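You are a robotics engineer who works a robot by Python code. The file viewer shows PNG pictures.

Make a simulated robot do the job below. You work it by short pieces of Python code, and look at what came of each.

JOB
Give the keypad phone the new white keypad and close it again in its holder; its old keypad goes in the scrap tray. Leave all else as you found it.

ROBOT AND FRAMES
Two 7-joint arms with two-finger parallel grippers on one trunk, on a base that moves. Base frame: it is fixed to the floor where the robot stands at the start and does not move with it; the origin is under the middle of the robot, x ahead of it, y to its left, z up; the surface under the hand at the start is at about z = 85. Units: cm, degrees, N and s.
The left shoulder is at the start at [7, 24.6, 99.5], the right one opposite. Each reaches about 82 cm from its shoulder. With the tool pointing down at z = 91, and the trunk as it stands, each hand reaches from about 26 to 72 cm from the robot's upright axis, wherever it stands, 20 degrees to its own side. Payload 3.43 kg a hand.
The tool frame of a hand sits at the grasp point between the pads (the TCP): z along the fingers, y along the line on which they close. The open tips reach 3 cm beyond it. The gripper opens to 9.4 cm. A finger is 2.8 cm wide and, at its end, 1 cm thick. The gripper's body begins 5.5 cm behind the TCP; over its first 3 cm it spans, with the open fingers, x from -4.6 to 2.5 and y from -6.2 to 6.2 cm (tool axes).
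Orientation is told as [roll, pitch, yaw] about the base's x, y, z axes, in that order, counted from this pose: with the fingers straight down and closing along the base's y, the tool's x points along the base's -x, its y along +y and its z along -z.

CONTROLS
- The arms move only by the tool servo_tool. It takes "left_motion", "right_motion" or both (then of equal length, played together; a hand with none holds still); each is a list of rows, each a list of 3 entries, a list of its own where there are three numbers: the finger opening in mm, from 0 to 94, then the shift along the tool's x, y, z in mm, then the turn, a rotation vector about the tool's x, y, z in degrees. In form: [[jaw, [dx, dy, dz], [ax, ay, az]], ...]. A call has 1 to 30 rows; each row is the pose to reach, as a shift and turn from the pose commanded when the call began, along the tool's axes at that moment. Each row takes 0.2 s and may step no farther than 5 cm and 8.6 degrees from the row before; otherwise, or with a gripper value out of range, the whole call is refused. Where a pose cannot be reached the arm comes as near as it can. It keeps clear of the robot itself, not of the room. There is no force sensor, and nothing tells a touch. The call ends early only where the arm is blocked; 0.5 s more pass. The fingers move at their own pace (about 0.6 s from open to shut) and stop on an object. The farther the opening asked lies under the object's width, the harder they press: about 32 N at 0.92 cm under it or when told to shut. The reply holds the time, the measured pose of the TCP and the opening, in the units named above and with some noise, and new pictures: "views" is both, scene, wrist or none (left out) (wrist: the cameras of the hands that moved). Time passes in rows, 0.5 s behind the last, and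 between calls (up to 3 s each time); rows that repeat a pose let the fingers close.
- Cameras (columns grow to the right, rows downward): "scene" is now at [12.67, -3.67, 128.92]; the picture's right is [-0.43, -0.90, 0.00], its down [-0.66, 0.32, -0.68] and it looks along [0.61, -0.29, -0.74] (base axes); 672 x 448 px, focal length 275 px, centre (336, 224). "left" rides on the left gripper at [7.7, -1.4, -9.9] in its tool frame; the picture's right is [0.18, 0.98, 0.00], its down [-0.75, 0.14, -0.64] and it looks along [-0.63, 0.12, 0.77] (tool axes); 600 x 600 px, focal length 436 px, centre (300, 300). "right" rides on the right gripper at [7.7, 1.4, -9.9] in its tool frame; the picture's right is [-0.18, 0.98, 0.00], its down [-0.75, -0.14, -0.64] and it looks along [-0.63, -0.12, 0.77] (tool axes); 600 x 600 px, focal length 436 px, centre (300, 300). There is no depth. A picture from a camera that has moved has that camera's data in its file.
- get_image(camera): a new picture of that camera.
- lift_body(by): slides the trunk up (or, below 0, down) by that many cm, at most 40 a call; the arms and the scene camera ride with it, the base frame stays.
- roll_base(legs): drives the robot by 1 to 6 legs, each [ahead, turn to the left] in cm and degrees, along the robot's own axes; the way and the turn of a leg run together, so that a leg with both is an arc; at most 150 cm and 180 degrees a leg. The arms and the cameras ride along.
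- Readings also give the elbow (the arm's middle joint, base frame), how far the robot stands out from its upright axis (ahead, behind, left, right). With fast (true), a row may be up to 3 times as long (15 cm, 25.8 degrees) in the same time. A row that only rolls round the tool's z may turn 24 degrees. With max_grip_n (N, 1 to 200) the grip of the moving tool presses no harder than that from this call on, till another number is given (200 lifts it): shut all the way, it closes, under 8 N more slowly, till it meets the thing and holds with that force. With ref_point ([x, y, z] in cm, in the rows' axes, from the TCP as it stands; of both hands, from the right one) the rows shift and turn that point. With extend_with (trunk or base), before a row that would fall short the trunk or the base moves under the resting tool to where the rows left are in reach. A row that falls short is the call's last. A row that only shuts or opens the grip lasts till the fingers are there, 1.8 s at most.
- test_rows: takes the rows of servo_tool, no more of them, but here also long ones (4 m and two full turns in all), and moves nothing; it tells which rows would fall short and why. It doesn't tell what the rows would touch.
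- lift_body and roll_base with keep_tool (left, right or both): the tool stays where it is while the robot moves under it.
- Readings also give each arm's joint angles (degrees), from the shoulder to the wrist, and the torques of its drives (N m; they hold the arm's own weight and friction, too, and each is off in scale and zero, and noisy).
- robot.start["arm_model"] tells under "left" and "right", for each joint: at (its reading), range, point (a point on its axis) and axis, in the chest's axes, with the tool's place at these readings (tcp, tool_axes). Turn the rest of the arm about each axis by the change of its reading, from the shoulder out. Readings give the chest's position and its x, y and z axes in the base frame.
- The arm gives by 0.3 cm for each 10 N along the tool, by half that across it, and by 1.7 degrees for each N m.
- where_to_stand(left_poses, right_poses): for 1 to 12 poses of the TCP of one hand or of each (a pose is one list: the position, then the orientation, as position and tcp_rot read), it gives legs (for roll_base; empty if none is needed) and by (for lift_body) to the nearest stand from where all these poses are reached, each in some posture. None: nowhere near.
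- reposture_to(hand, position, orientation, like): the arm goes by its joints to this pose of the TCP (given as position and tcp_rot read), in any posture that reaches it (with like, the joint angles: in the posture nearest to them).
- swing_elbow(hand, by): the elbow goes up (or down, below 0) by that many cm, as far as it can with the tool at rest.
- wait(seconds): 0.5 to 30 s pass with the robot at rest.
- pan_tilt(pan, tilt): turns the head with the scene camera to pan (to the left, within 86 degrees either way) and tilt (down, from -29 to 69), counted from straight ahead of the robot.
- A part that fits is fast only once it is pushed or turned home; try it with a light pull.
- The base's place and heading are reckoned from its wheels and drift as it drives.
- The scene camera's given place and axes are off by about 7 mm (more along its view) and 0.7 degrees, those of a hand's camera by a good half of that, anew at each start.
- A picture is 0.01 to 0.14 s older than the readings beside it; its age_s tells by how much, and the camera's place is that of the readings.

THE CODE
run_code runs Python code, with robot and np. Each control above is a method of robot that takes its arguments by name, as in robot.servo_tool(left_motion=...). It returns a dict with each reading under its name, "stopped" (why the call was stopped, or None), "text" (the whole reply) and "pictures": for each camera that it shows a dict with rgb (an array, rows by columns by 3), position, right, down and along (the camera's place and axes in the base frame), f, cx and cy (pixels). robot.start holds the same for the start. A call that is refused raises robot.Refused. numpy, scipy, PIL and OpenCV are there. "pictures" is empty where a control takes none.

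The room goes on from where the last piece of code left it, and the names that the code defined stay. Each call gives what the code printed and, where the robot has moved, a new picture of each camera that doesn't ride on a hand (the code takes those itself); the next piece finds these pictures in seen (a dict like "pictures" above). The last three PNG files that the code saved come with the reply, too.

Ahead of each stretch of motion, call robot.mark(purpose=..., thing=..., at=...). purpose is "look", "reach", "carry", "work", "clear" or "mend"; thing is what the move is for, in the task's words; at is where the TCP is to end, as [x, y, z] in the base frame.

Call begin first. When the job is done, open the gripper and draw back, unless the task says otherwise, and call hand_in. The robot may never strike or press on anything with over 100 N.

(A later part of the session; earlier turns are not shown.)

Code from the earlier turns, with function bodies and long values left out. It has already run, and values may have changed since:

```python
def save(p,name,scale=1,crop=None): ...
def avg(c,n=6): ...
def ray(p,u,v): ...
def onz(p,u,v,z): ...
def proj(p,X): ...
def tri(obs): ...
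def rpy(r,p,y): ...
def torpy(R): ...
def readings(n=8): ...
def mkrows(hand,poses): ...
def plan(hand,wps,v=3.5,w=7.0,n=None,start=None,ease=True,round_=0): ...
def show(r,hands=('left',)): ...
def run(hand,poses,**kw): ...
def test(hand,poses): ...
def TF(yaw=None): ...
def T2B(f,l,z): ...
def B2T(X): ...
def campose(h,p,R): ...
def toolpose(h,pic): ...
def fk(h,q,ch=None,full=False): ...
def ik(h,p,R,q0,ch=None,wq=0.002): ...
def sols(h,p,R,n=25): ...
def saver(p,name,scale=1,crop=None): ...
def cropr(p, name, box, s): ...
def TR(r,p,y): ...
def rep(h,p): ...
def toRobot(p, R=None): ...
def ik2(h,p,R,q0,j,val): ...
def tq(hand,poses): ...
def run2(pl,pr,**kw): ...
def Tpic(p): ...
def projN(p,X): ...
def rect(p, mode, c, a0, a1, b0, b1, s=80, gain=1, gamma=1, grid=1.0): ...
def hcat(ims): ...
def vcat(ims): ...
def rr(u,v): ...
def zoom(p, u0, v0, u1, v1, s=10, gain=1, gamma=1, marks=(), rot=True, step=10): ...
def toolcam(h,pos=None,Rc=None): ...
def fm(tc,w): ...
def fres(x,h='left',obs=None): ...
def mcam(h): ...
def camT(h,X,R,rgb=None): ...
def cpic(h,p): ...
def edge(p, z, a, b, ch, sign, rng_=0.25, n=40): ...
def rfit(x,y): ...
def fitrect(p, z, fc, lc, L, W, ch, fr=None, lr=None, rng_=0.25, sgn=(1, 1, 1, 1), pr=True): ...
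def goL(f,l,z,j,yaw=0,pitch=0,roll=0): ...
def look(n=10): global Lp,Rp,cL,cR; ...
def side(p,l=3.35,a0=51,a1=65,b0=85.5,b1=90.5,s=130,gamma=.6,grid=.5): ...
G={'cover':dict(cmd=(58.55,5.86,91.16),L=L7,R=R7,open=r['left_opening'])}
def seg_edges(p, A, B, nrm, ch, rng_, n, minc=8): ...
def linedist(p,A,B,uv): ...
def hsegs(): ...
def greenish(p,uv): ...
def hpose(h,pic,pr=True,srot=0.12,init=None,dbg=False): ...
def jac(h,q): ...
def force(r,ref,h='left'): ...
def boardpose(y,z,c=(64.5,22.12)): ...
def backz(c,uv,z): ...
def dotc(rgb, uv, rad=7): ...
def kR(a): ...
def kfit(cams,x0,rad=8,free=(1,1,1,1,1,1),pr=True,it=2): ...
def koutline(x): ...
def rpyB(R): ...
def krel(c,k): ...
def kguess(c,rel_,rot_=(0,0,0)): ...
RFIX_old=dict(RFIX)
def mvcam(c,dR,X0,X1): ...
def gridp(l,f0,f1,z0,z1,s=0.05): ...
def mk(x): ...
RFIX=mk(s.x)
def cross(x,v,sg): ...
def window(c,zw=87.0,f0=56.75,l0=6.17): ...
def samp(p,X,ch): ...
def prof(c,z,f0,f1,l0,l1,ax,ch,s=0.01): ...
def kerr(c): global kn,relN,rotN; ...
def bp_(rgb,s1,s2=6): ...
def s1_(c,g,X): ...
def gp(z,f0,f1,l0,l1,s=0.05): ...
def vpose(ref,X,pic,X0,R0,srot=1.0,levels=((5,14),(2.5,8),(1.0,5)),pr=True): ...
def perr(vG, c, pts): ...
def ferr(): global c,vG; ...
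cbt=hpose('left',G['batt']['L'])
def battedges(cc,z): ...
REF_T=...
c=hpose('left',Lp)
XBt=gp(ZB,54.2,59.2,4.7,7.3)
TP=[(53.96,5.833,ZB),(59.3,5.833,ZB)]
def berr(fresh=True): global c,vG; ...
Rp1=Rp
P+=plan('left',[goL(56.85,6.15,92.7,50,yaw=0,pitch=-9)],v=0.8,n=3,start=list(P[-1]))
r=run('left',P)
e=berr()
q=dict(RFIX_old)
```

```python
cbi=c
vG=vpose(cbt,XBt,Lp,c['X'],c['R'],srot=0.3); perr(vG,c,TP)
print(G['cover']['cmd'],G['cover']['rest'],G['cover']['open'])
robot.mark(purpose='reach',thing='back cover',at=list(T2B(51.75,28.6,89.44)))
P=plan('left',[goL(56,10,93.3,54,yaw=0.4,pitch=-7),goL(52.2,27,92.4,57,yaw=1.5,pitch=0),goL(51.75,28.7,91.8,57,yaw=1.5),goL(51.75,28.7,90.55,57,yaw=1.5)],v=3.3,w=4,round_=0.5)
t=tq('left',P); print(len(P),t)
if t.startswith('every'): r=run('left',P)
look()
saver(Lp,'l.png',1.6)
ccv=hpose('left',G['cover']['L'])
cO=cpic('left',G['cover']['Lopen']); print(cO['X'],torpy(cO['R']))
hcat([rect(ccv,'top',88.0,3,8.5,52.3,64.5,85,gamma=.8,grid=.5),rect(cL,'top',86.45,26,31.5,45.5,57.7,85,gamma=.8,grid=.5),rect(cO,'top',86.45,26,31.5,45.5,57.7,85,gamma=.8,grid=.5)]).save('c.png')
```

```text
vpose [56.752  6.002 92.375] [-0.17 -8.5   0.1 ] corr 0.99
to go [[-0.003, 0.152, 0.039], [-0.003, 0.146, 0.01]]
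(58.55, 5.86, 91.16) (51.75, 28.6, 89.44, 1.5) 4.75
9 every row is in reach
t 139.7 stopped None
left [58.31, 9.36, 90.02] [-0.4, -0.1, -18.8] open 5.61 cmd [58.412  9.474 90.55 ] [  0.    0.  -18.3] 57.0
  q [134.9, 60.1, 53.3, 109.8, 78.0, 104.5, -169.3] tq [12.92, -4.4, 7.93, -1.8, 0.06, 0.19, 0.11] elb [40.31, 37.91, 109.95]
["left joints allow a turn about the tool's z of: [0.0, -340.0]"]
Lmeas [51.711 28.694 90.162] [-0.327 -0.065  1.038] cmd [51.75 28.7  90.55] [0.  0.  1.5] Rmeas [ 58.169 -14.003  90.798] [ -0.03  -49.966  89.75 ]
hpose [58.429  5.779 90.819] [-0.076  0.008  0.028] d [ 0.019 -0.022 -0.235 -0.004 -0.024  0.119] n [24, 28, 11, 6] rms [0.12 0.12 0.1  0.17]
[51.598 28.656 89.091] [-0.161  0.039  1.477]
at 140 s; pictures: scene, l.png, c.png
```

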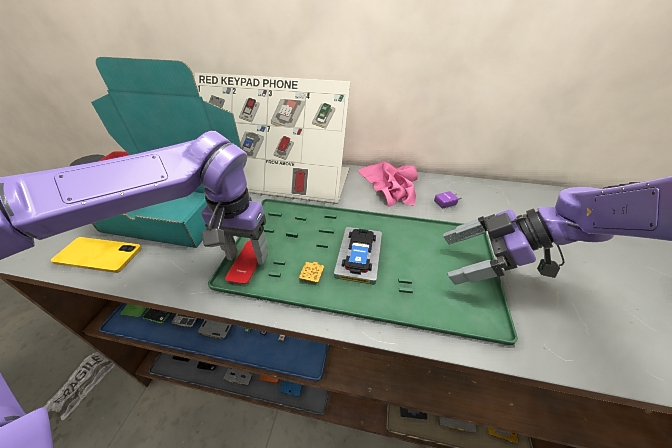

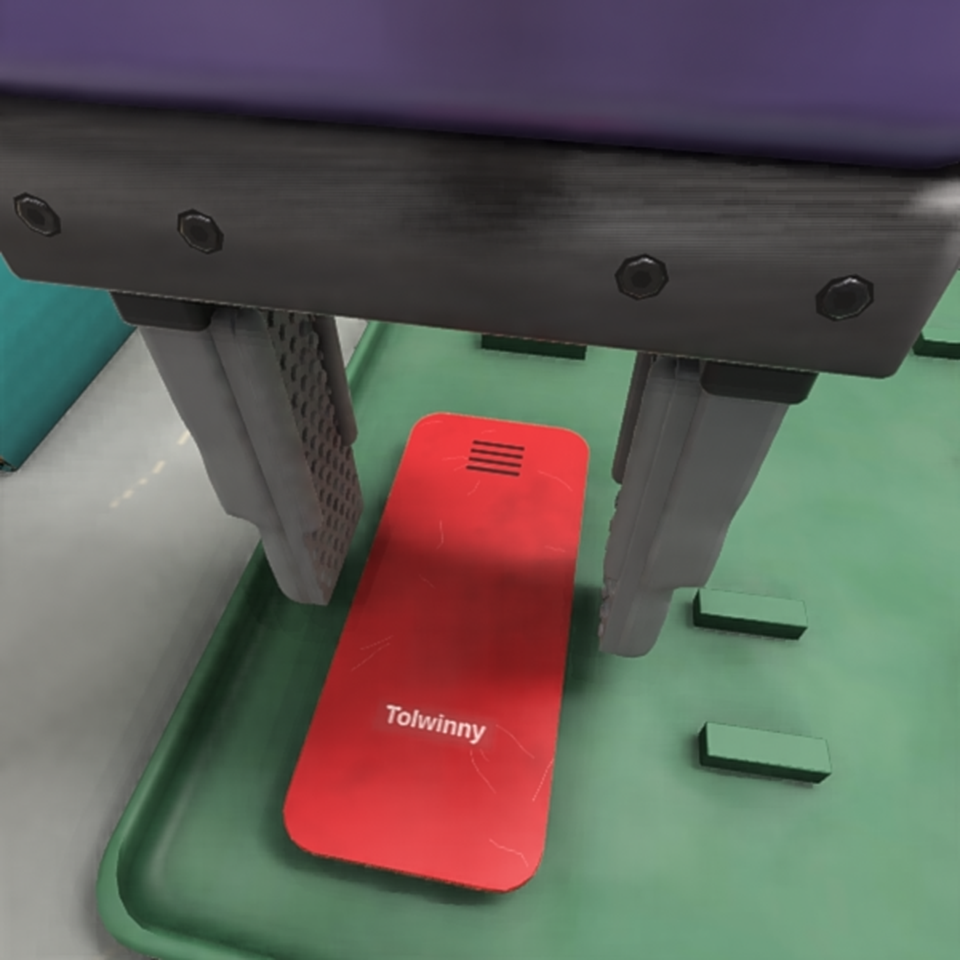

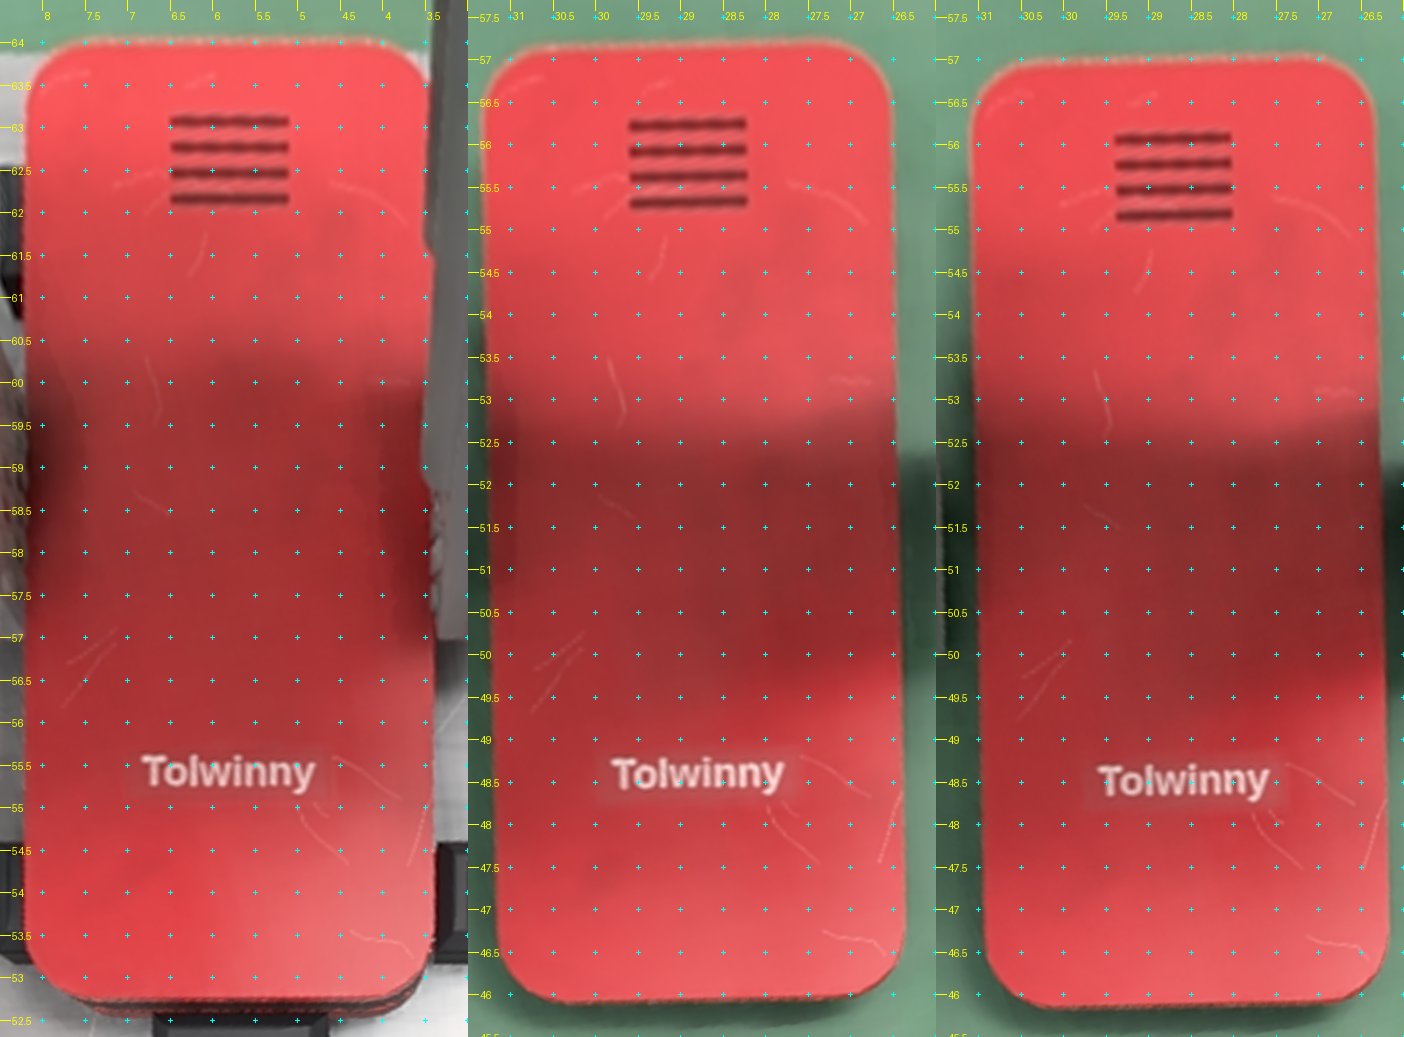

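```python
def covedges(cc,z):
    b=(1,-1,0)
    L_=cross(*prof(cc,z,55,56.5,7.9,8.5,'l',b),-1); R_=cross(*prof(cc,z,55,56.5,3.1,3.7,'l',b),1)
    N_=cross(*prof(cc,z,52.6,53.0,4.8,6.8,'f',(1,0,0)),1); F_=cross(*prof(cc,z,63.6,64.3,4.8,6.8,'f',(1,-.3,0)),-1)
    print('z',z,'l %.3f W %.3f f %.3f L %.3f'%((L_+R_)/2,L_-R_,(N_+F_)/2,F_-N_))
for z in (88.0,88.1,88.15): covedges(ccv,z)
ZC=88.12
XC=np.r_[gp(ZC,54.9,55.9,4.5,7.1,0.04),gp(ZC,61.7,63.2,4.8,6.8,0.04)]
vO=vpose(ccv,XC,G['cover']['Lopen'],ccv['X'],ccv['R'],srot=0.2,levels=((3,8),(1,4)))
vR=vpose(ccv,XC,G['cover']['Lrest'],ccv['X'],ccv['R'],srot=0.2,levels=((3,8),(1,4)))
vN=vpose(ccv,XC,Lp,vO['X']+np.array([0,-0.15,1.05]),ccv['R'],srot=0.2,levels=((3,8),(1,4)))
covedges(vN,ZC)
cr=cpic('right',G['cover']['R']); print(cr['X'],torpy(cr['R']))
q=dict(RFIX_old); q['rgb']=G['cover']['R']['rgb']
vcat([rect(q,'side',3.35,51,65,86,89,100,gamma=.6,grid=.5),side(Rp,3.35,51,65,86,89,100)]).save('r.png')
hcat([rect(x,'top',ZC,3,8.5,52.3,64.5,70,gamma=.8,grid=.5) for x in (ccv,vN,vO)]).save('c.png')
```

```text
z 88.0 l 5.805 W 4.812 f 58.394 L 11.307
z 88.1 l 5.792 W 4.775 f 58.331 L 11.218
z 88.15 l 5.786 W 4.756 f 58.300 L 11.174
vpose [58.436  5.795 90.809] [0.   0.05 0.43] corr 1.00
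vpose [58.427  5.778 90.82 ] [-0.05  0.    0.04] corr 1.00
vpose [58.515  5.633 91.744] [-0.1  -0.01 -0.03] corr 0.98
z 88.12 l 5.789 W 4.782 f 58.320 L 11.191
[57.861 -9.099 90.979] [  0.083 -49.888  89.648]
at 140 s; pictures: r.png, c.png
```

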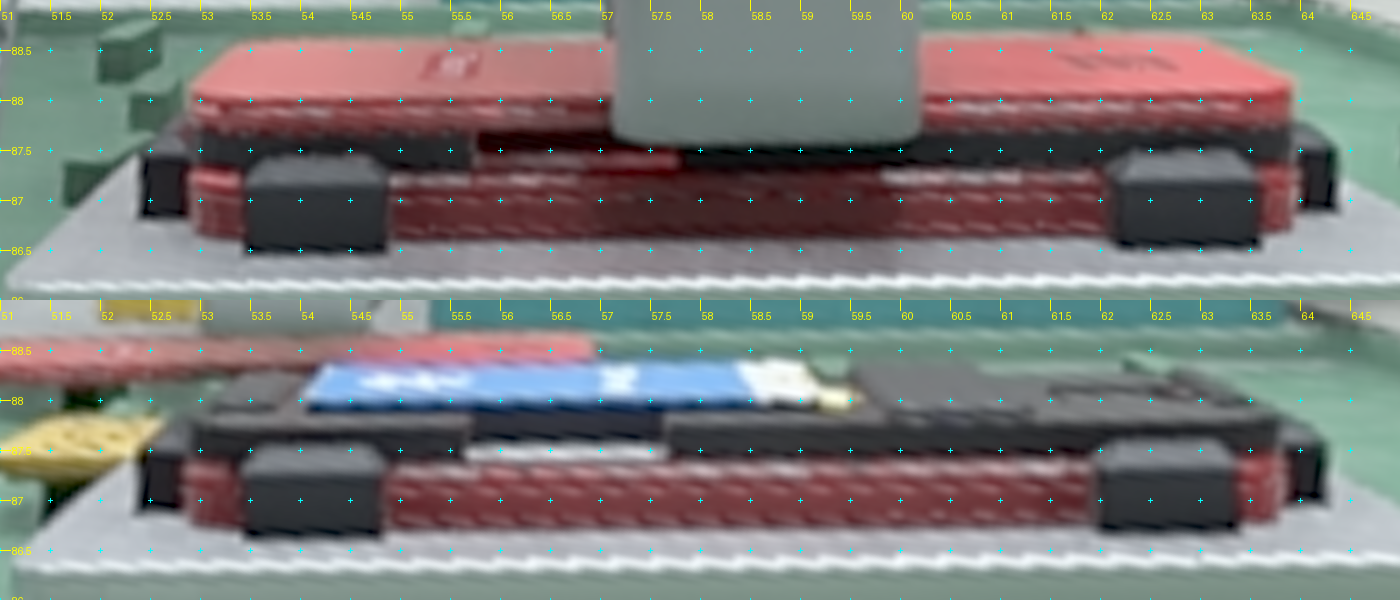

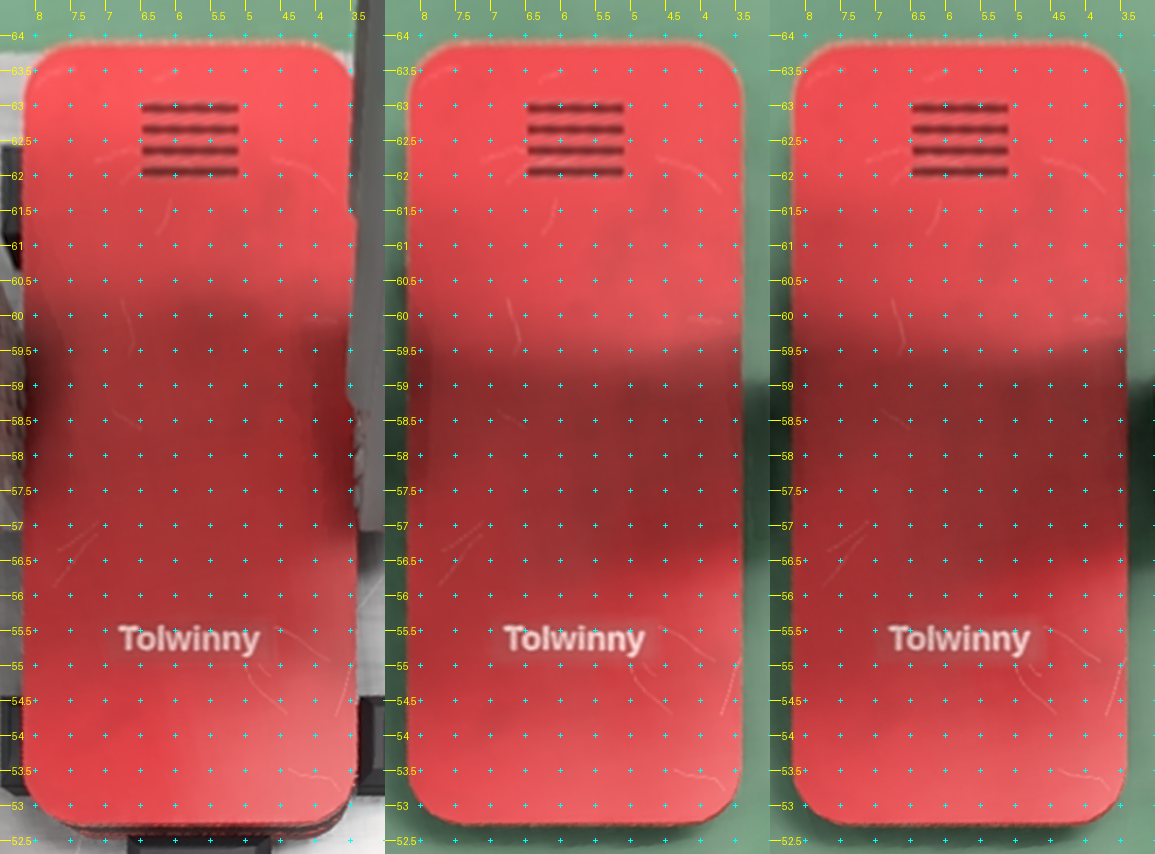

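```python
P=plan('left',[goL(51.7,28.8,89.62,57,yaw=1.55)],v=0.45)
r=run('left',P)
look(); LV=((3,8),(1,4)); vN=vpose(ccv,XC,Lp,ccv['X'],ccv['R'],srot=0.2,levels=LV)
if 90.83<vN['X'][2]<90.96:
    r=run('left',[goL(51.7,28.8,89.62,0,yaw=1.55)],max_grip_n=22)
    look(); vG=vpose(ccv,XC,Lp,ccv['X'],ccv['R'],srot=0.6,levels=LV)
saver(Lp,'l.png',1.6)
```

```text
t 141.1 stopped None
left [58.33, 9.53, 89.26] [-0.3, 0.0, -18.7] open 5.61 cmd [58.399  9.585 89.62 ] [  0.     0.   -18.25] 57.0
  q [134.2, 60.6, 52.9, 110.4, 77.6, 103.5, -168.7] tq [12.07, -4.64, 8.07, -1.76, 0.13, 0.03, 0.09] elb [40.39, 38.22, 109.5]
["left joints allow a turn about the tool's z of: [0.0, -340.0]"]
Lmeas [51.643 28.787 89.319] [-0.313 -0.04   1.08 ] cmd [51.7  28.8  89.62] [0.   0.   1.55] Rmeas [ 58.167 -14.002  90.797] [ -0.022 -49.96   89.751]
vpose [58.456  5.8   90.967] [-0.13  0.03  0.05] corr 0.99
at 141 s; pictures: scene, l.png
```

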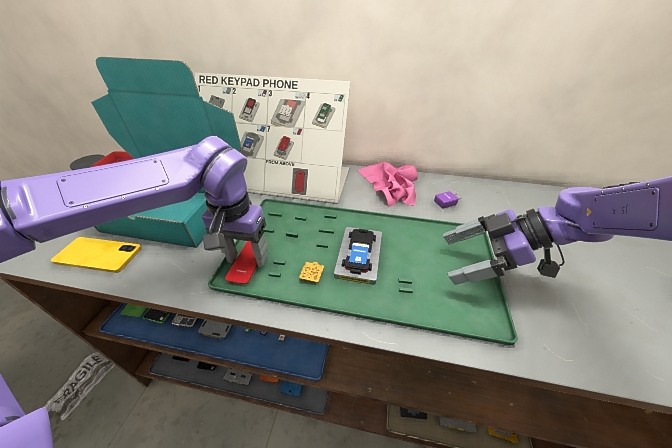

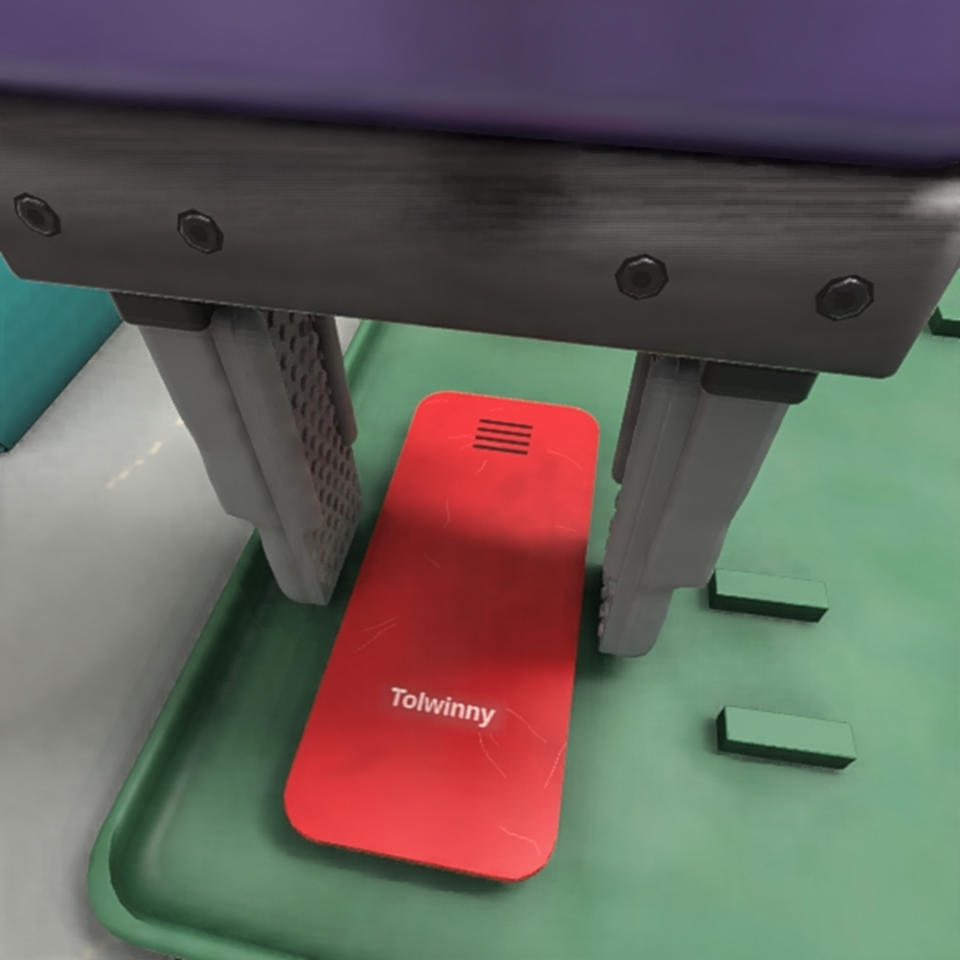

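```python
r=run('left',[goL(51.7,28.8,89.54,57,yaw=1.55),goL(51.7,28.8,89.54,0,yaw=1.55)],max_grip_n=24)
look(); vG=vpose(ccv,XC,Lp,ccv['X'],ccv['R'],srot=0.6,levels=LV)
CP=[(52.73,5.79,ZC),(63.9,5.79,ZC),(58.3,3.4,ZC),(58.3,8.2,ZC)]
if 90.78<vG['X'][2]<90.95 and 4.65<r['left_opening']<4.85:
    robot.mark(purpose='carry',thing='back cover onto the phone',at=list(T2B(58.62,6.05,91.2)))
    P=plan('left',[goL(51.75,28.65,90.7,0,yaw=1.7)],v=0.6,n=2)
    P+=plan('left',[goL(52.3,26.8,92.8,0,yaw=1.8),goL(58.1,7.6,93.5,0,yaw=0.1),goL(58.58,6.0,93.0,0,yaw=-0.1),goL(58.58,6.0,91.95,0,yaw=-0.1)],v=3.2,round_=0.5,start=list(P[-1]))
    t=tq('left',P); print(len(P),t)
    if t.startswith('every'):
        r=run('left',P); REF_C=[r]
        look(16); c=hpose('left',Lp); vG=vpose(ccv,XC,Lp,vG['X'],vG['R'],srot=0.6,levels=LV); perr(vG,c,CP)
saver(Lp,'l.png',1.6)
side(Rp,3.35,51,65,86,89.5,100).save('r.png')
```

```text
t 142.4 stopped None
left [58.28, 9.57, 89.14] [-0.2, 0.1, -18.5] open 4.7 cmd [58.399  9.585 89.54 ] [  0.     0.   -18.25] 0
  q [134.2, 60.6, 52.8, 110.5, 77.6, 103.5, -168.3] tq [12.19, -4.87, 8.02, -2.1, 0.16, 0.08, 0.06] elb [40.38, 38.07, 109.67]
["left joints allow a turn about the tool's z of: [0.0, -340.0]"]
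Lmeas [51.584 28.831 89.342] [-0.327  0.007  1.46 ] cmd [51.7  28.8  89.54] [0.   0.   1.55] Rmeas [ 58.168 -14.004  90.798] [ -0.031 -49.964  89.757]
vpose [58.482  5.813 90.908] [-0.78  0.14  0.12] corr 0.99
12 every row is in reach
t 145.3 stopped None
left [57.05, -14.16, 91.49] [-0.2, 0.2, -20.1] open 4.7 cmd [ 57.149 -14.198  91.95 ] [  0.    0.  -19.9] 0.0
  q [119.5, 18.8, 68.0, 80.6, 88.2, 101.5, -156.5] tq [16.82, 1.52, 7.72, -2.6, 0.11, 0.04, 0.13] elb [45.97, 17.45, 112.46]
["left joints allow a turn about the tool's z of: [10.0, -330.0]"]
Lmeas [58.393  6.011 91.71 ] [-0.247  0.257 -0.213] cmd [58.58  6.   91.95] [ 0.   0.  -0.1] Rmeas [ 58.172 -13.99   90.803] [ -0.029 -49.944  89.761]
hpose [58.381  5.716 91.513] [-0.252  0.284  0.171] d [-0.012 -0.295 -0.197 -0.005  0.027  0.134] n [25, 29, 11, 4] rms [0.16 0.1  0.11 0.05]
vpose [58.478  5.809 90.929] [-0.77  0.28  0.14] corr 0.99
to go [[0.097, 0.071, -0.584], [0.098, 0.066, -0.584], [0.096, 0.068, -0.563], [0.099, 0.068, -0.606]]
at 145 s; pictures: scene, l.png, r.png
```

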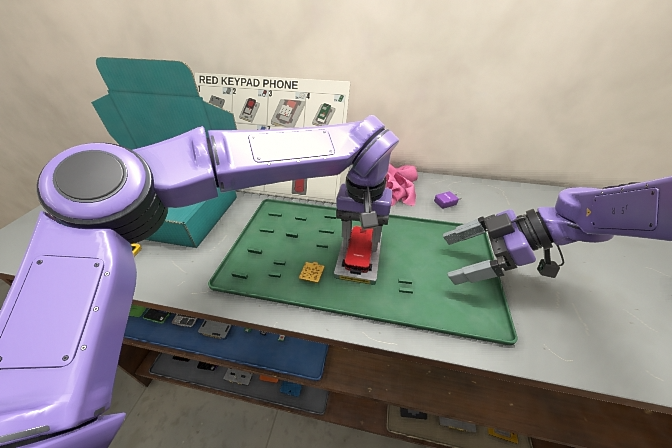

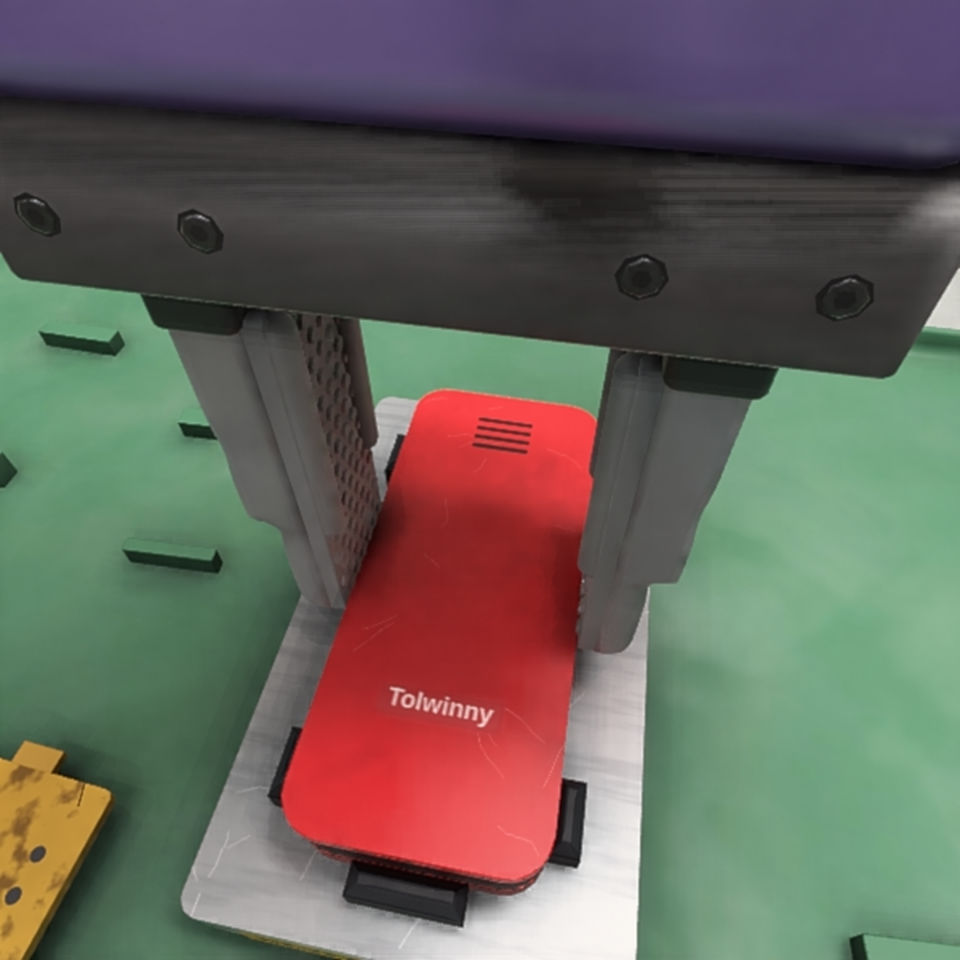

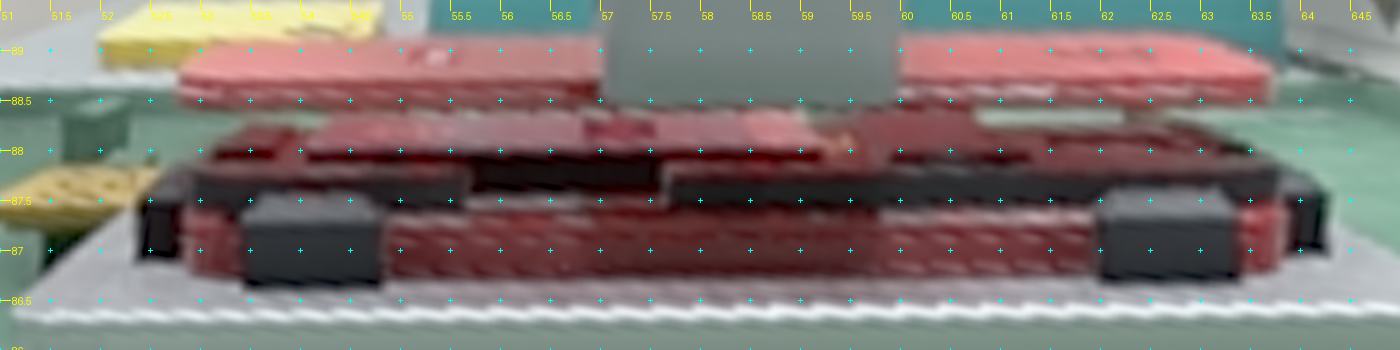

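```python
def cerr():
    global c,vG
    look(16); c=hpose('left',Lp); vG=vpose(ccv,XC,Lp,vG['X'],vG['R'],srot=0.6,levels=LV)
    e=perr(vG,c,CP)+np.array([0.01,-0.07,0]); print('corrected',e.round(3).tolist()); return e
P=plan('left',[goL(58.67,6.02,91.58,0,yaw=-0.1,roll=-0.45)],n=3)
r=run('left',P); REF_C.append(r)
cerr()
saver(Lp,'l.png',1.6)
side(Rp,3.35,51,65,86,89.5,100).save('r.png')
```

```text
t 146.1 stopped None
left [57.08, -14.3, 91.35] [-0.5, 0.1, -20.2] open 4.7 cmd [ 57.241 -14.21   91.58 ] [ -0.45   0.   -19.9 ] 0.0
  q [119.1, 18.9, 68.1, 80.6, 88.2, 100.9, -156.3] tq [17.15, 1.67, 7.81, -2.76, 0.2, 0.06, 0.09] elb [46.31, 17.27, 112.37]
["left joints allow a turn about the tool's z of: [10.0, -330.0]"]
Lmeas [58.638  5.982 91.413] [-0.634  0.163 -0.298] cmd [58.67  6.02 91.58] [-0.45  0.   -0.1 ] Rmeas [ 58.172 -14.013  90.789] [ -0.014 -49.974  89.74 ]
hpose [58.53   5.634 91.283] [-0.634  0.154  0.098] d [-0.108 -0.347 -0.13  -0.    -0.008  0.146] n [26, 26, 9, 5] rms [0.11 0.11 0.08 0.06]
vpose [58.478  5.806 90.926] [-0.7   0.26  0.14] corr 0.99
to go [[-0.056, 0.165, -0.345], [-0.057, 0.173, -0.367], [-0.055, 0.169, -0.353], [-0.058, 0.169, -0.359]]
corrected [[-0.046, 0.095, -0.345], [-0.047, 0.103, -0.367], [-0.045, 0.099, -0.353], [-0.048, 0.099, -0.359]]
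at 146 s; pictures: scene, l.png, r.png
```

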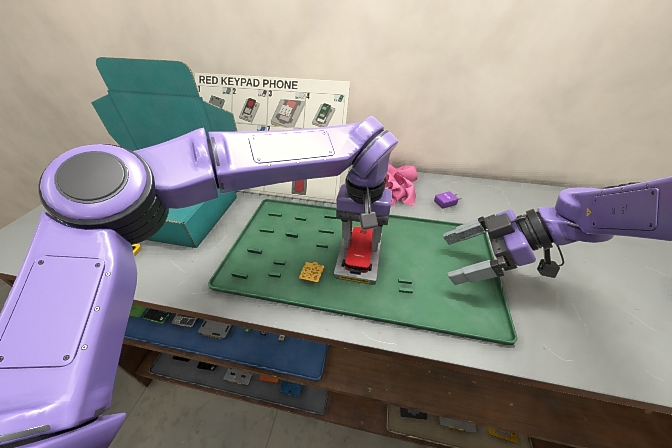

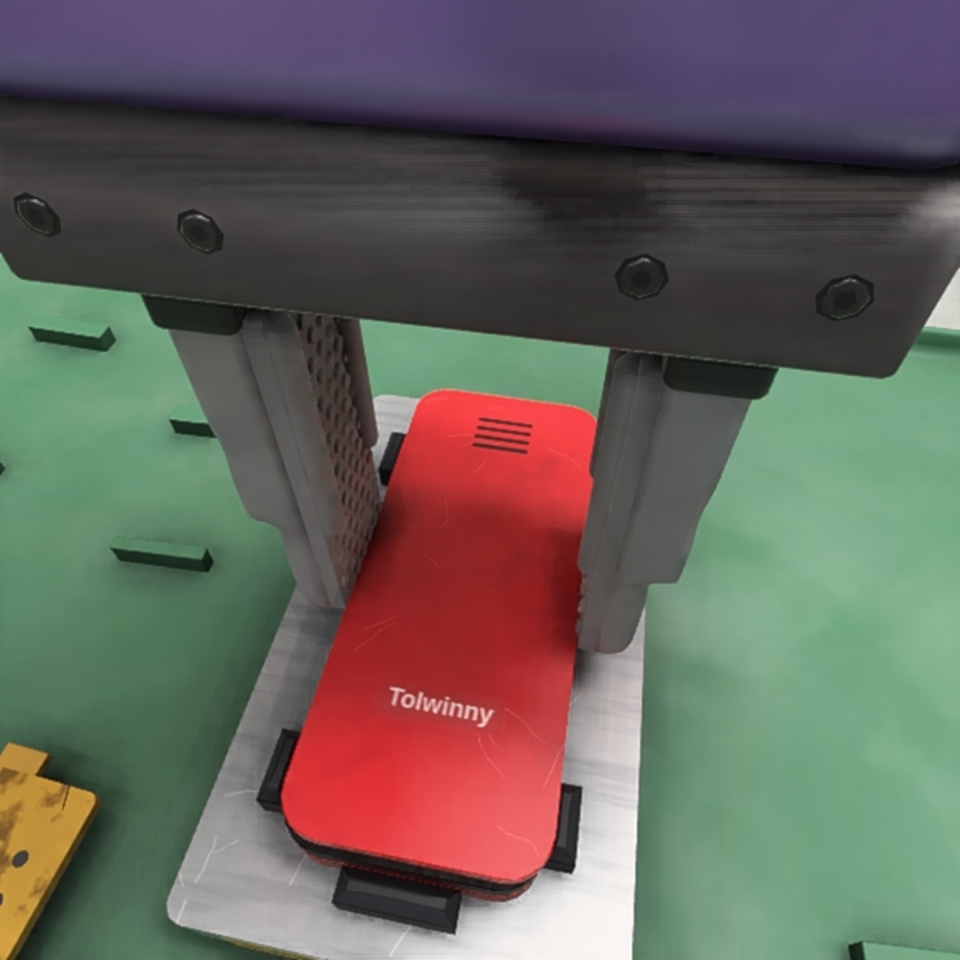

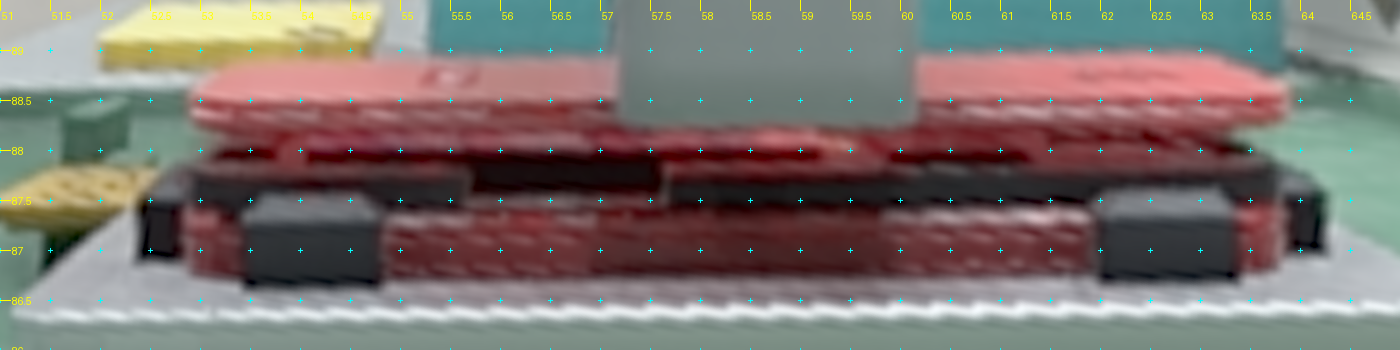

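```python
P=[goL(58.64,6.1,z,0,yaw=-0.08,roll=-0.45,pitch=0.05) for z in (91.5,91.42)]
r=run('left',P); REF_C.append(r)
cerr()
side(Rp,3.35,51,65,86,89.5,100).save('r.png')
```

```text
t 146.7 stopped None
left [57.14, -14.14, 91.26] [-0.7, 0.0, -20.2] open 4.7 cmd [ 57.24  -14.124  91.42 ] [ -0.45   0.05 -19.88] 0
  q [119.0, 19.3, 68.2, 81.1, 88.2, 100.7, -156.0] tq [16.9, 1.7, 7.45, -2.71, 0.15, 0.08, 0.11] elb [46.18, 17.67, 112.34]
["left joints allow a turn about the tool's z of: [10.0, -330.0]"]
Lmeas [58.483  6.017 91.288] [-0.62   0.136 -0.262] cmd [58.64  6.1  91.42] [-0.45  0.05 -0.08] Rmeas [ 58.167 -14.002  90.798] [ -0.025 -49.967  89.753]
hpose [58.436  5.714 91.178] [-0.624  0.16   0.171] d [-0.048 -0.304 -0.11  -0.004  0.025  0.183] n [25, 29, 11, 5] rms [0.07 0.1  0.12 0.02]
vpose [58.478  5.806 90.929] [-0.7   0.28  0.14] corr 0.99
to go [[0.037, 0.092, -0.237], [0.036, 0.086, -0.26], [0.035, 0.089, -0.245], [0.038, 0.089, -0.252]]
corrected [[0.047, 0.022, -0.237], [0.046, 0.016, -0.26], [0.045, 0.019, -0.245], [0.048, 0.019, -0.252]]
at 147 s; pictures: scene, r.png
```

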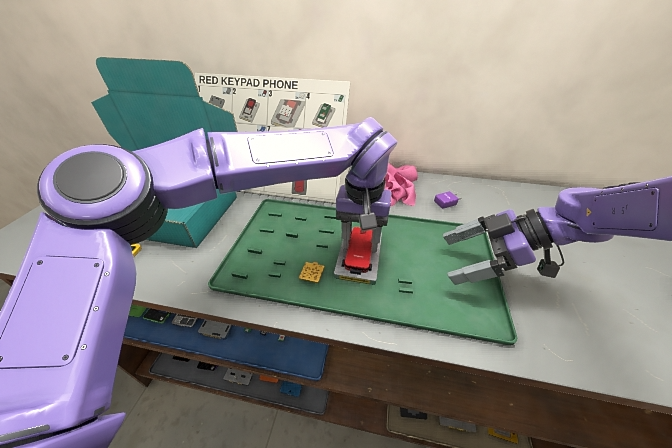

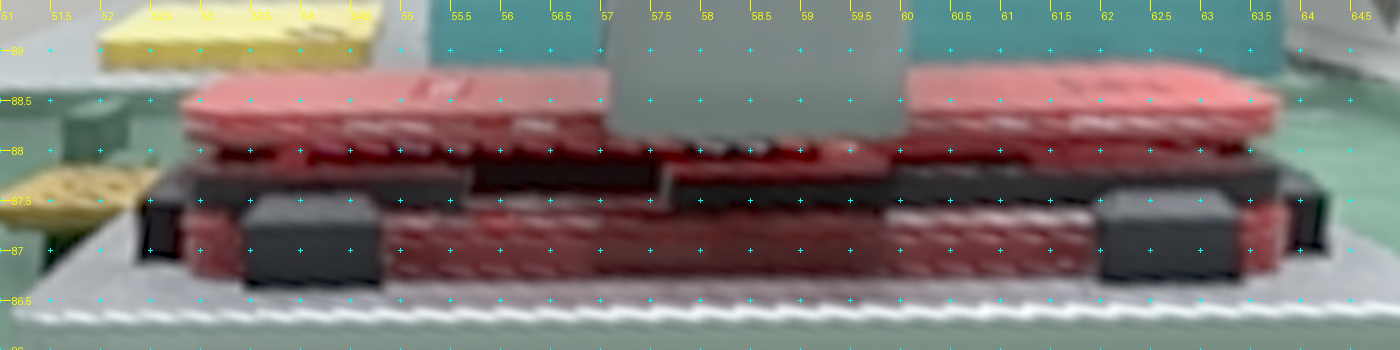

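```python
P=[goL(58.67,6.11,z,0,yaw=-0.08,roll=-0.45,pitch=0.08) for z in (91.33,91.2,91.08,91.0)]
r=run('left',P); force(r,REF_C)
cerr()
saver(Lp,'l.png',1.6)
side(Rp,3.35,51,65,86,89.5,100).save('r.png')
```

```text
t 147.7 stopped None
left [56.95, -14.05, 90.96] [-0.7, 0.1, -20.0] open 4.7 cmd [ 57.271 -14.125  91.   ] [ -0.45   0.08 -19.88] 0
  q [118.7, 19.5, 68.1, 81.3, 88.1, 100.2, -155.8] tq [15.35, 0.6, 6.24, -2.43, 0.13, 0.23, 0.07] elb [46.11, 17.88, 111.95]
["left joints allow a turn about the tool's z of: [10.0, -330.0]"]
force by the arm (f,l,z) [ 2.3 -1.9 -4.6]
Lmeas [58.37   6.036 91.024] [-0.777  0.204 -0.286] cmd [58.67  6.11 91.  ] [-0.45  0.08 -0.08] Rmeas [ 58.15  -14.01   90.808] [ -0.048 -49.965  89.763]
hpose [58.452  5.763 90.895] [-0.775  0.149  0.192] d [ 0.083 -0.273 -0.129  0.002 -0.055  0.227] n [24, 29, 11, 7] rms [0.05 0.12 0.12 0.25]
vpose [58.477  5.807 90.933] [-0.72  0.3   0.14] corr 0.99
to go [[0.018, 0.052, 0.053], [0.017, 0.042, 0.023], [0.015, 0.047, 0.035], [0.02, 0.047, 0.04]]
corrected [[0.028, -0.018, 0.053], [0.027, -0.028, 0.023], [0.025, -0.023, 0.035], [0.03, -0.023, 0.04]]
at 148 s; pictures: scene, l.png, r.png
```

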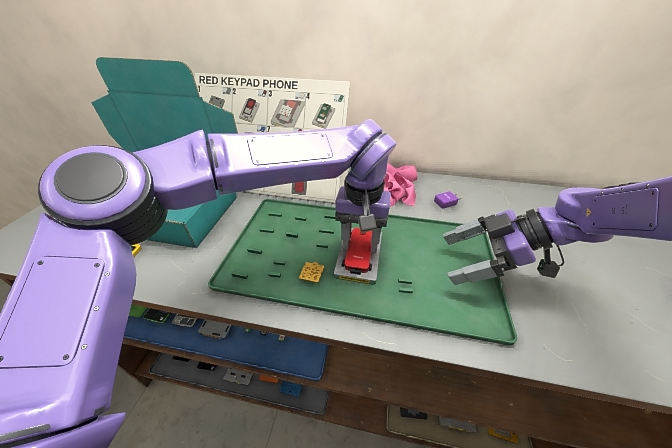

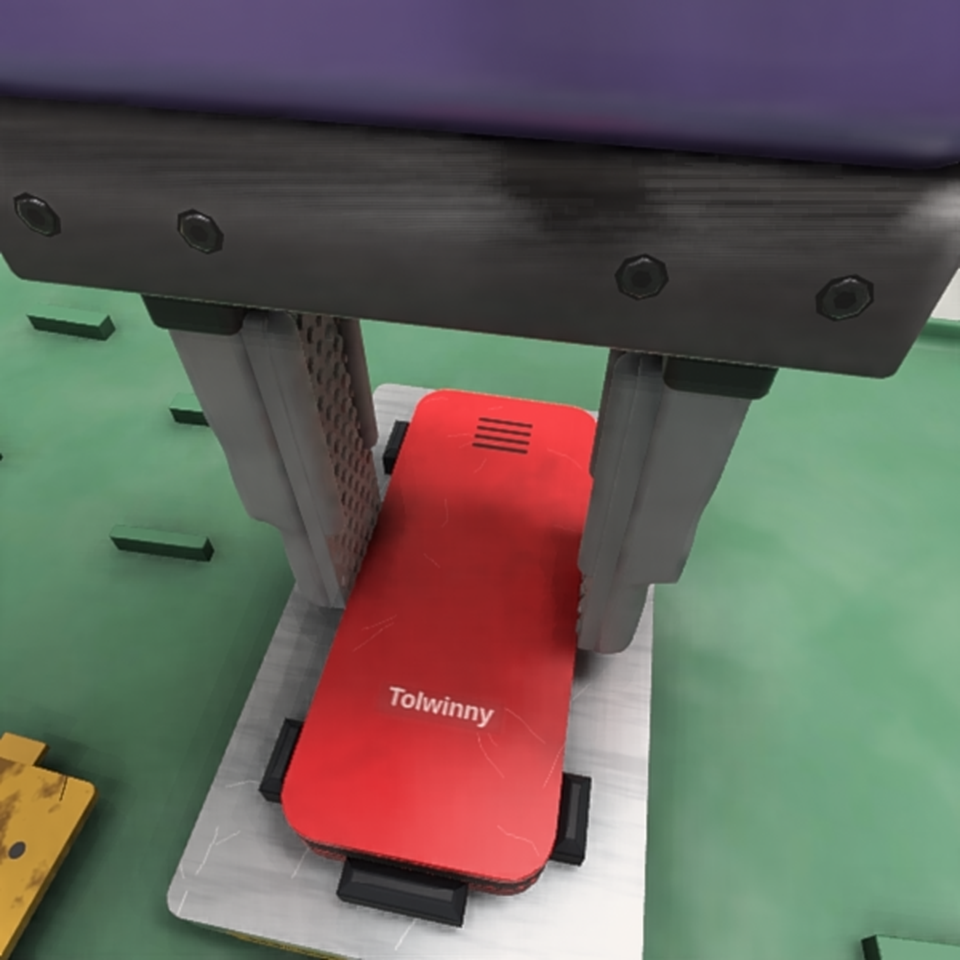

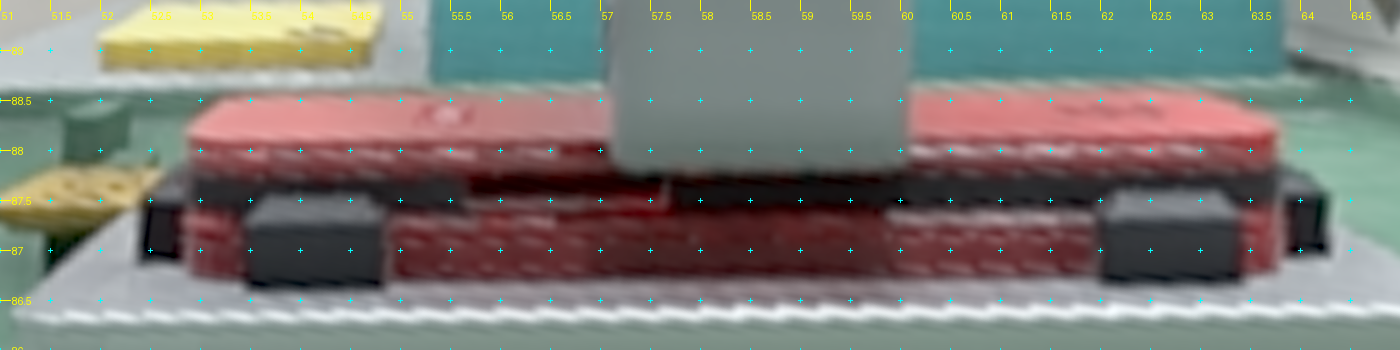

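```python
robot.mark(purpose='work',thing='back cover: press home',at=list(T2B(58.68,6.1,90.35)))
P=[goL(58.68,6.1,z,0,yaw=-0.08,roll=-0.42,pitch=0.1) for z in (90.8,90.55,90.35)]
r=run('left',P,max_grip_n=30); force(r,REF_C); cerr(); Rp1=Rp
robot.mark(purpose='work',thing='back cover: check with a light pull',at=list(T2B(58.66,6.11,91.5)))
P=[goL(58.66,6.12,z,0,yaw=-0.08,roll=-0.42,pitch=0.1) for z in (90.7,91.05,91.3,91.5)]
r=run('left',P); force(r,REF_C); cerr()
saver(Lp,'l.png',1.6)
vcat([side(x,3.35,51,65,86,89.3,100) for x in (Rp1,Rp)]).save('r.png')
```

```text
t 148.5 stopped None
left [56.94, -14.04, 90.95] [-0.9, -0.1, -20.0] open 4.69 cmd [ 57.277 -14.138  90.35 ] [ -0.42   0.1  -19.88] 0
  q [118.5, 19.5, 68.2, 81.1, 88.1, 100.0, -155.8] tq [9.23, -1.08, 2.58, -0.53, 0.15, -0.08, 0.07] elb [46.3, 17.57, 112.13]
["left joints allow a turn about the tool's z of: [10.0, -330.0]"]
force by the arm (f,l,z) [  4.   -4.  -17.9]
Lmeas [58.368  6.034 91.013] [-0.889  0.053 -0.233] cmd [58.68  6.1  90.35] [-0.42  0.1  -0.08] Rmeas [ 57.809 -13.938  90.992] [ -0.133 -49.884  89.86 ]
hpose [58.443  5.764 90.886] [-0.889  0.018  0.243] d [ 0.075 -0.27  -0.127 -0.    -0.035  0.226] n [25, 29, 11, 7] rms [0.05 0.13 0.14 0.25]
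vpose [58.476  5.808 90.938] [-0.76  0.34  0.15] corr 0.99
to go [[0.017, 0.06, 0.084], [0.018, 0.042, 0.021], [0.014, 0.051, 0.048], [0.022, 0.051, 0.058]]
corrected [[0.027, -0.01, 0.084], [0.028, -0.028, 0.021], [0.024, -0.019, 0.048], [0.032, -0.019, 0.058]]
t 149.6 stopped None
left [57.12, -14.25, 91.19] [-0.7, 0.2, -20.1] open 4.69 cmd [ 57.265 -14.112  91.5  ] [ -0.42   0.1  -19.88] 0
  q [118.8, 19.3, 68.1, 80.9, 88.2, 100.6, -156.2] tq [18.62, 1.15, 7.94, -3.41, -0.1, -0.13, 0.11] elb [45.84, 17.47, 112.14]
["left joints allow a turn about the tool's z of: [10.0, -330.0]"]
force by the arm (f,l,z) [ 1.7 -1.3  2.1]
Lmeas [58.409  6.096 91.268] [-0.721  0.195 -0.172] cmd [58.66  6.12 91.5 ] [-0.42  0.1  -0.08] Rmeas [ 57.976 -13.98   90.813] [ -0.068 -49.896  89.744]
hpose [58.529  5.774 91.026] [-0.728  0.222  0.155] d [ 0.12  -0.322 -0.242 -0.007  0.027  0.076] n [25, 28, 9, 6] rms [0.06 0.12 0.07 0.16]
vpose [58.477  5.804 90.928] [-0.67  0.26  0.13] corr 0.99
to go [[-0.053, 0.034, -0.094], [-0.054, 0.031, -0.102], [-0.055, 0.033, -0.1], [-0.053, 0.033, -0.095]]
corrected [[-0.043, -0.036, -0.094], [-0.044, -0.039, -0.102], [-0.045, -0.037, -0.1], [-0.043, -0.037, -0.095]]
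at 150 s; pictures: scene, l.png, r.png
```

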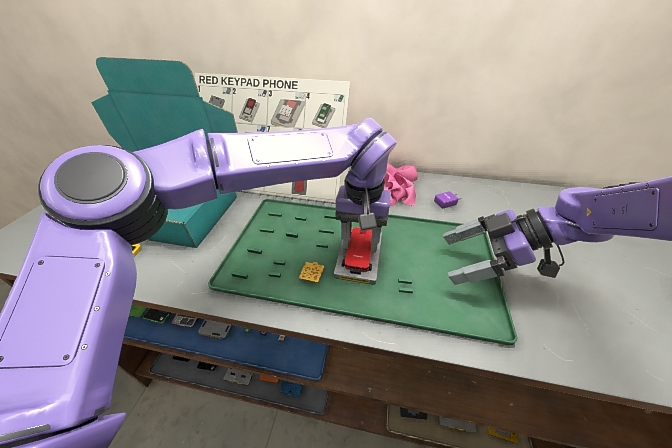

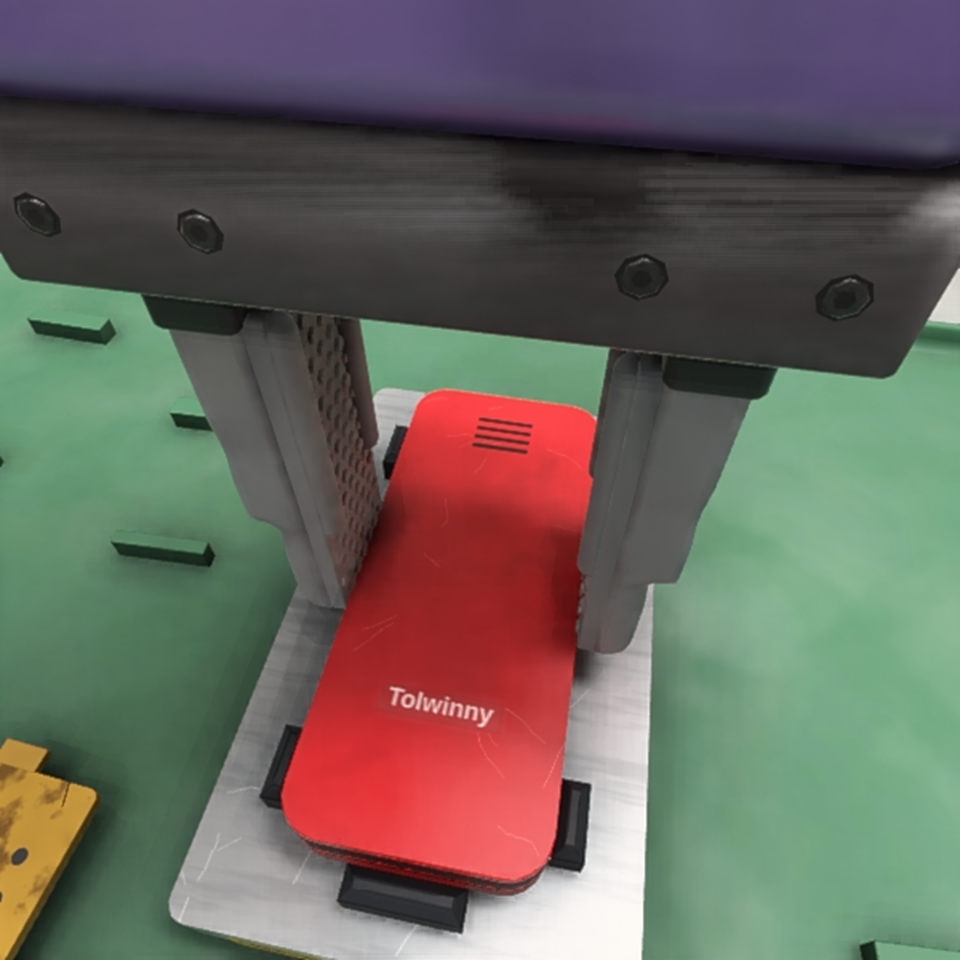

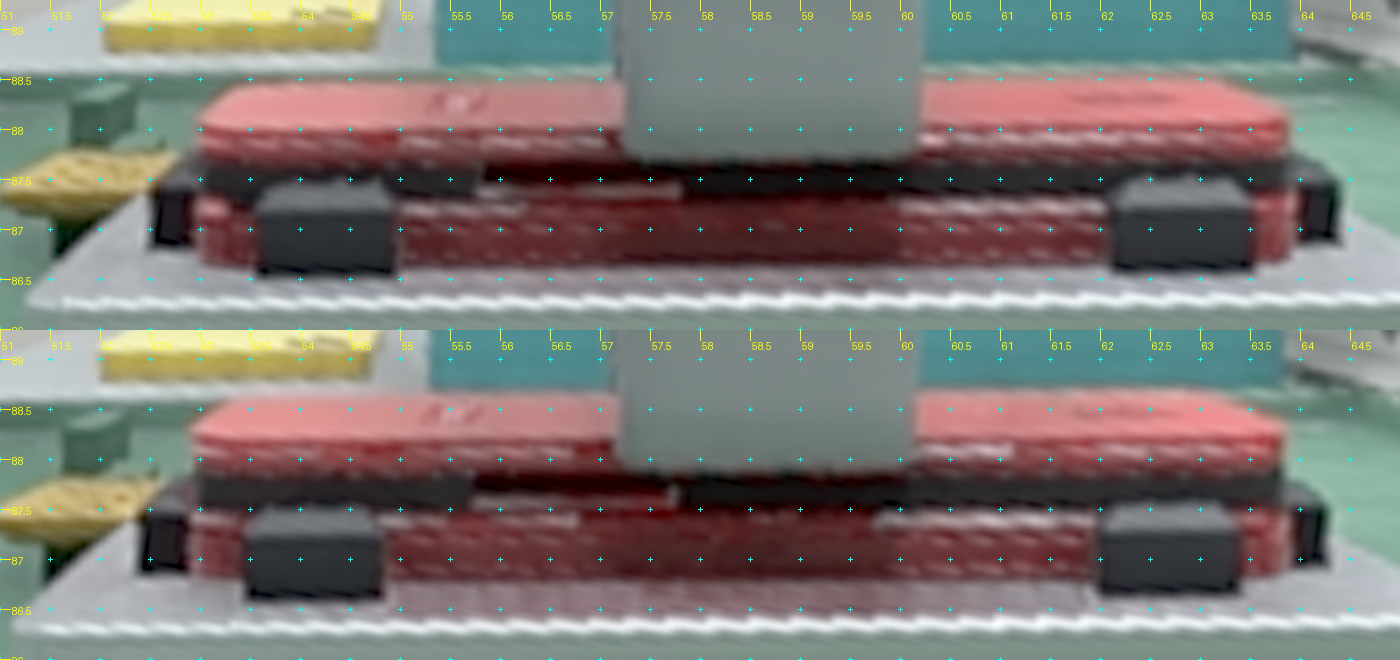

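```python
def vprof(p,f0,f1,cam=None,ch=(1,-1,0)):
    q=dict(cam or RFIX); q['rgb']=p['rgb']
    ff,zz=np.meshgrid(np.arange(f0,f1,0.02),np.arange(86.0,88.9,0.01),indexing='ij')
    v=samp(q,np.stack([ff,np.full_like(ff,3.35),zz],-1),ch).mean(0); return zz[0],v
def lev(p,cam=None):
    out=[]
    for f0,f1 in ((55.0,55.5),(60.6,61.6)):
        z,v=vprof(p,f0,f1,cam); z2,g=vprof(p,f0,f1,cam,(0,1,0))
        def cr(z,v,a,b,sg): m=(z>a)&(z<b); return cross(z[m],v[m],sg)
        plate=cr(z2,g,86.0,86.4,1); sb=cr(z2,g,86.5,87.0,-1); st=cr(z,v,87.2,87.7,-1); cb_=cr(z,v,87.55,88.0,1)
        out.append([sb-plate,st-sb,cb_-st,cb_-sb])
    print('shell bottom over plate edge, shell, frame band, total:',np.round(out,3).tolist())
lev(Rp1); lev(Rp); lev(G['cover']['R'],RFIX_old)
```

```text
shell bottom over plate edge, shell, frame band, total: [[0.382, 0.683, 0.403, 1.086], [0.378, 0.672, 0.666, 1.338]]
shell bottom over plate edge, shell, frame band, total: [[0.498, 0.682, 0.433, 1.115], [0.471, 0.541, 0.565, 1.106]]
shell bottom over plate edge, shell, frame band, total: [[0.468, 0.699, 0.428, 1.127], [0.468, 0.673, 0.449, 1.122]]
at 150 s; pictures: none, as the robot has not moved
```

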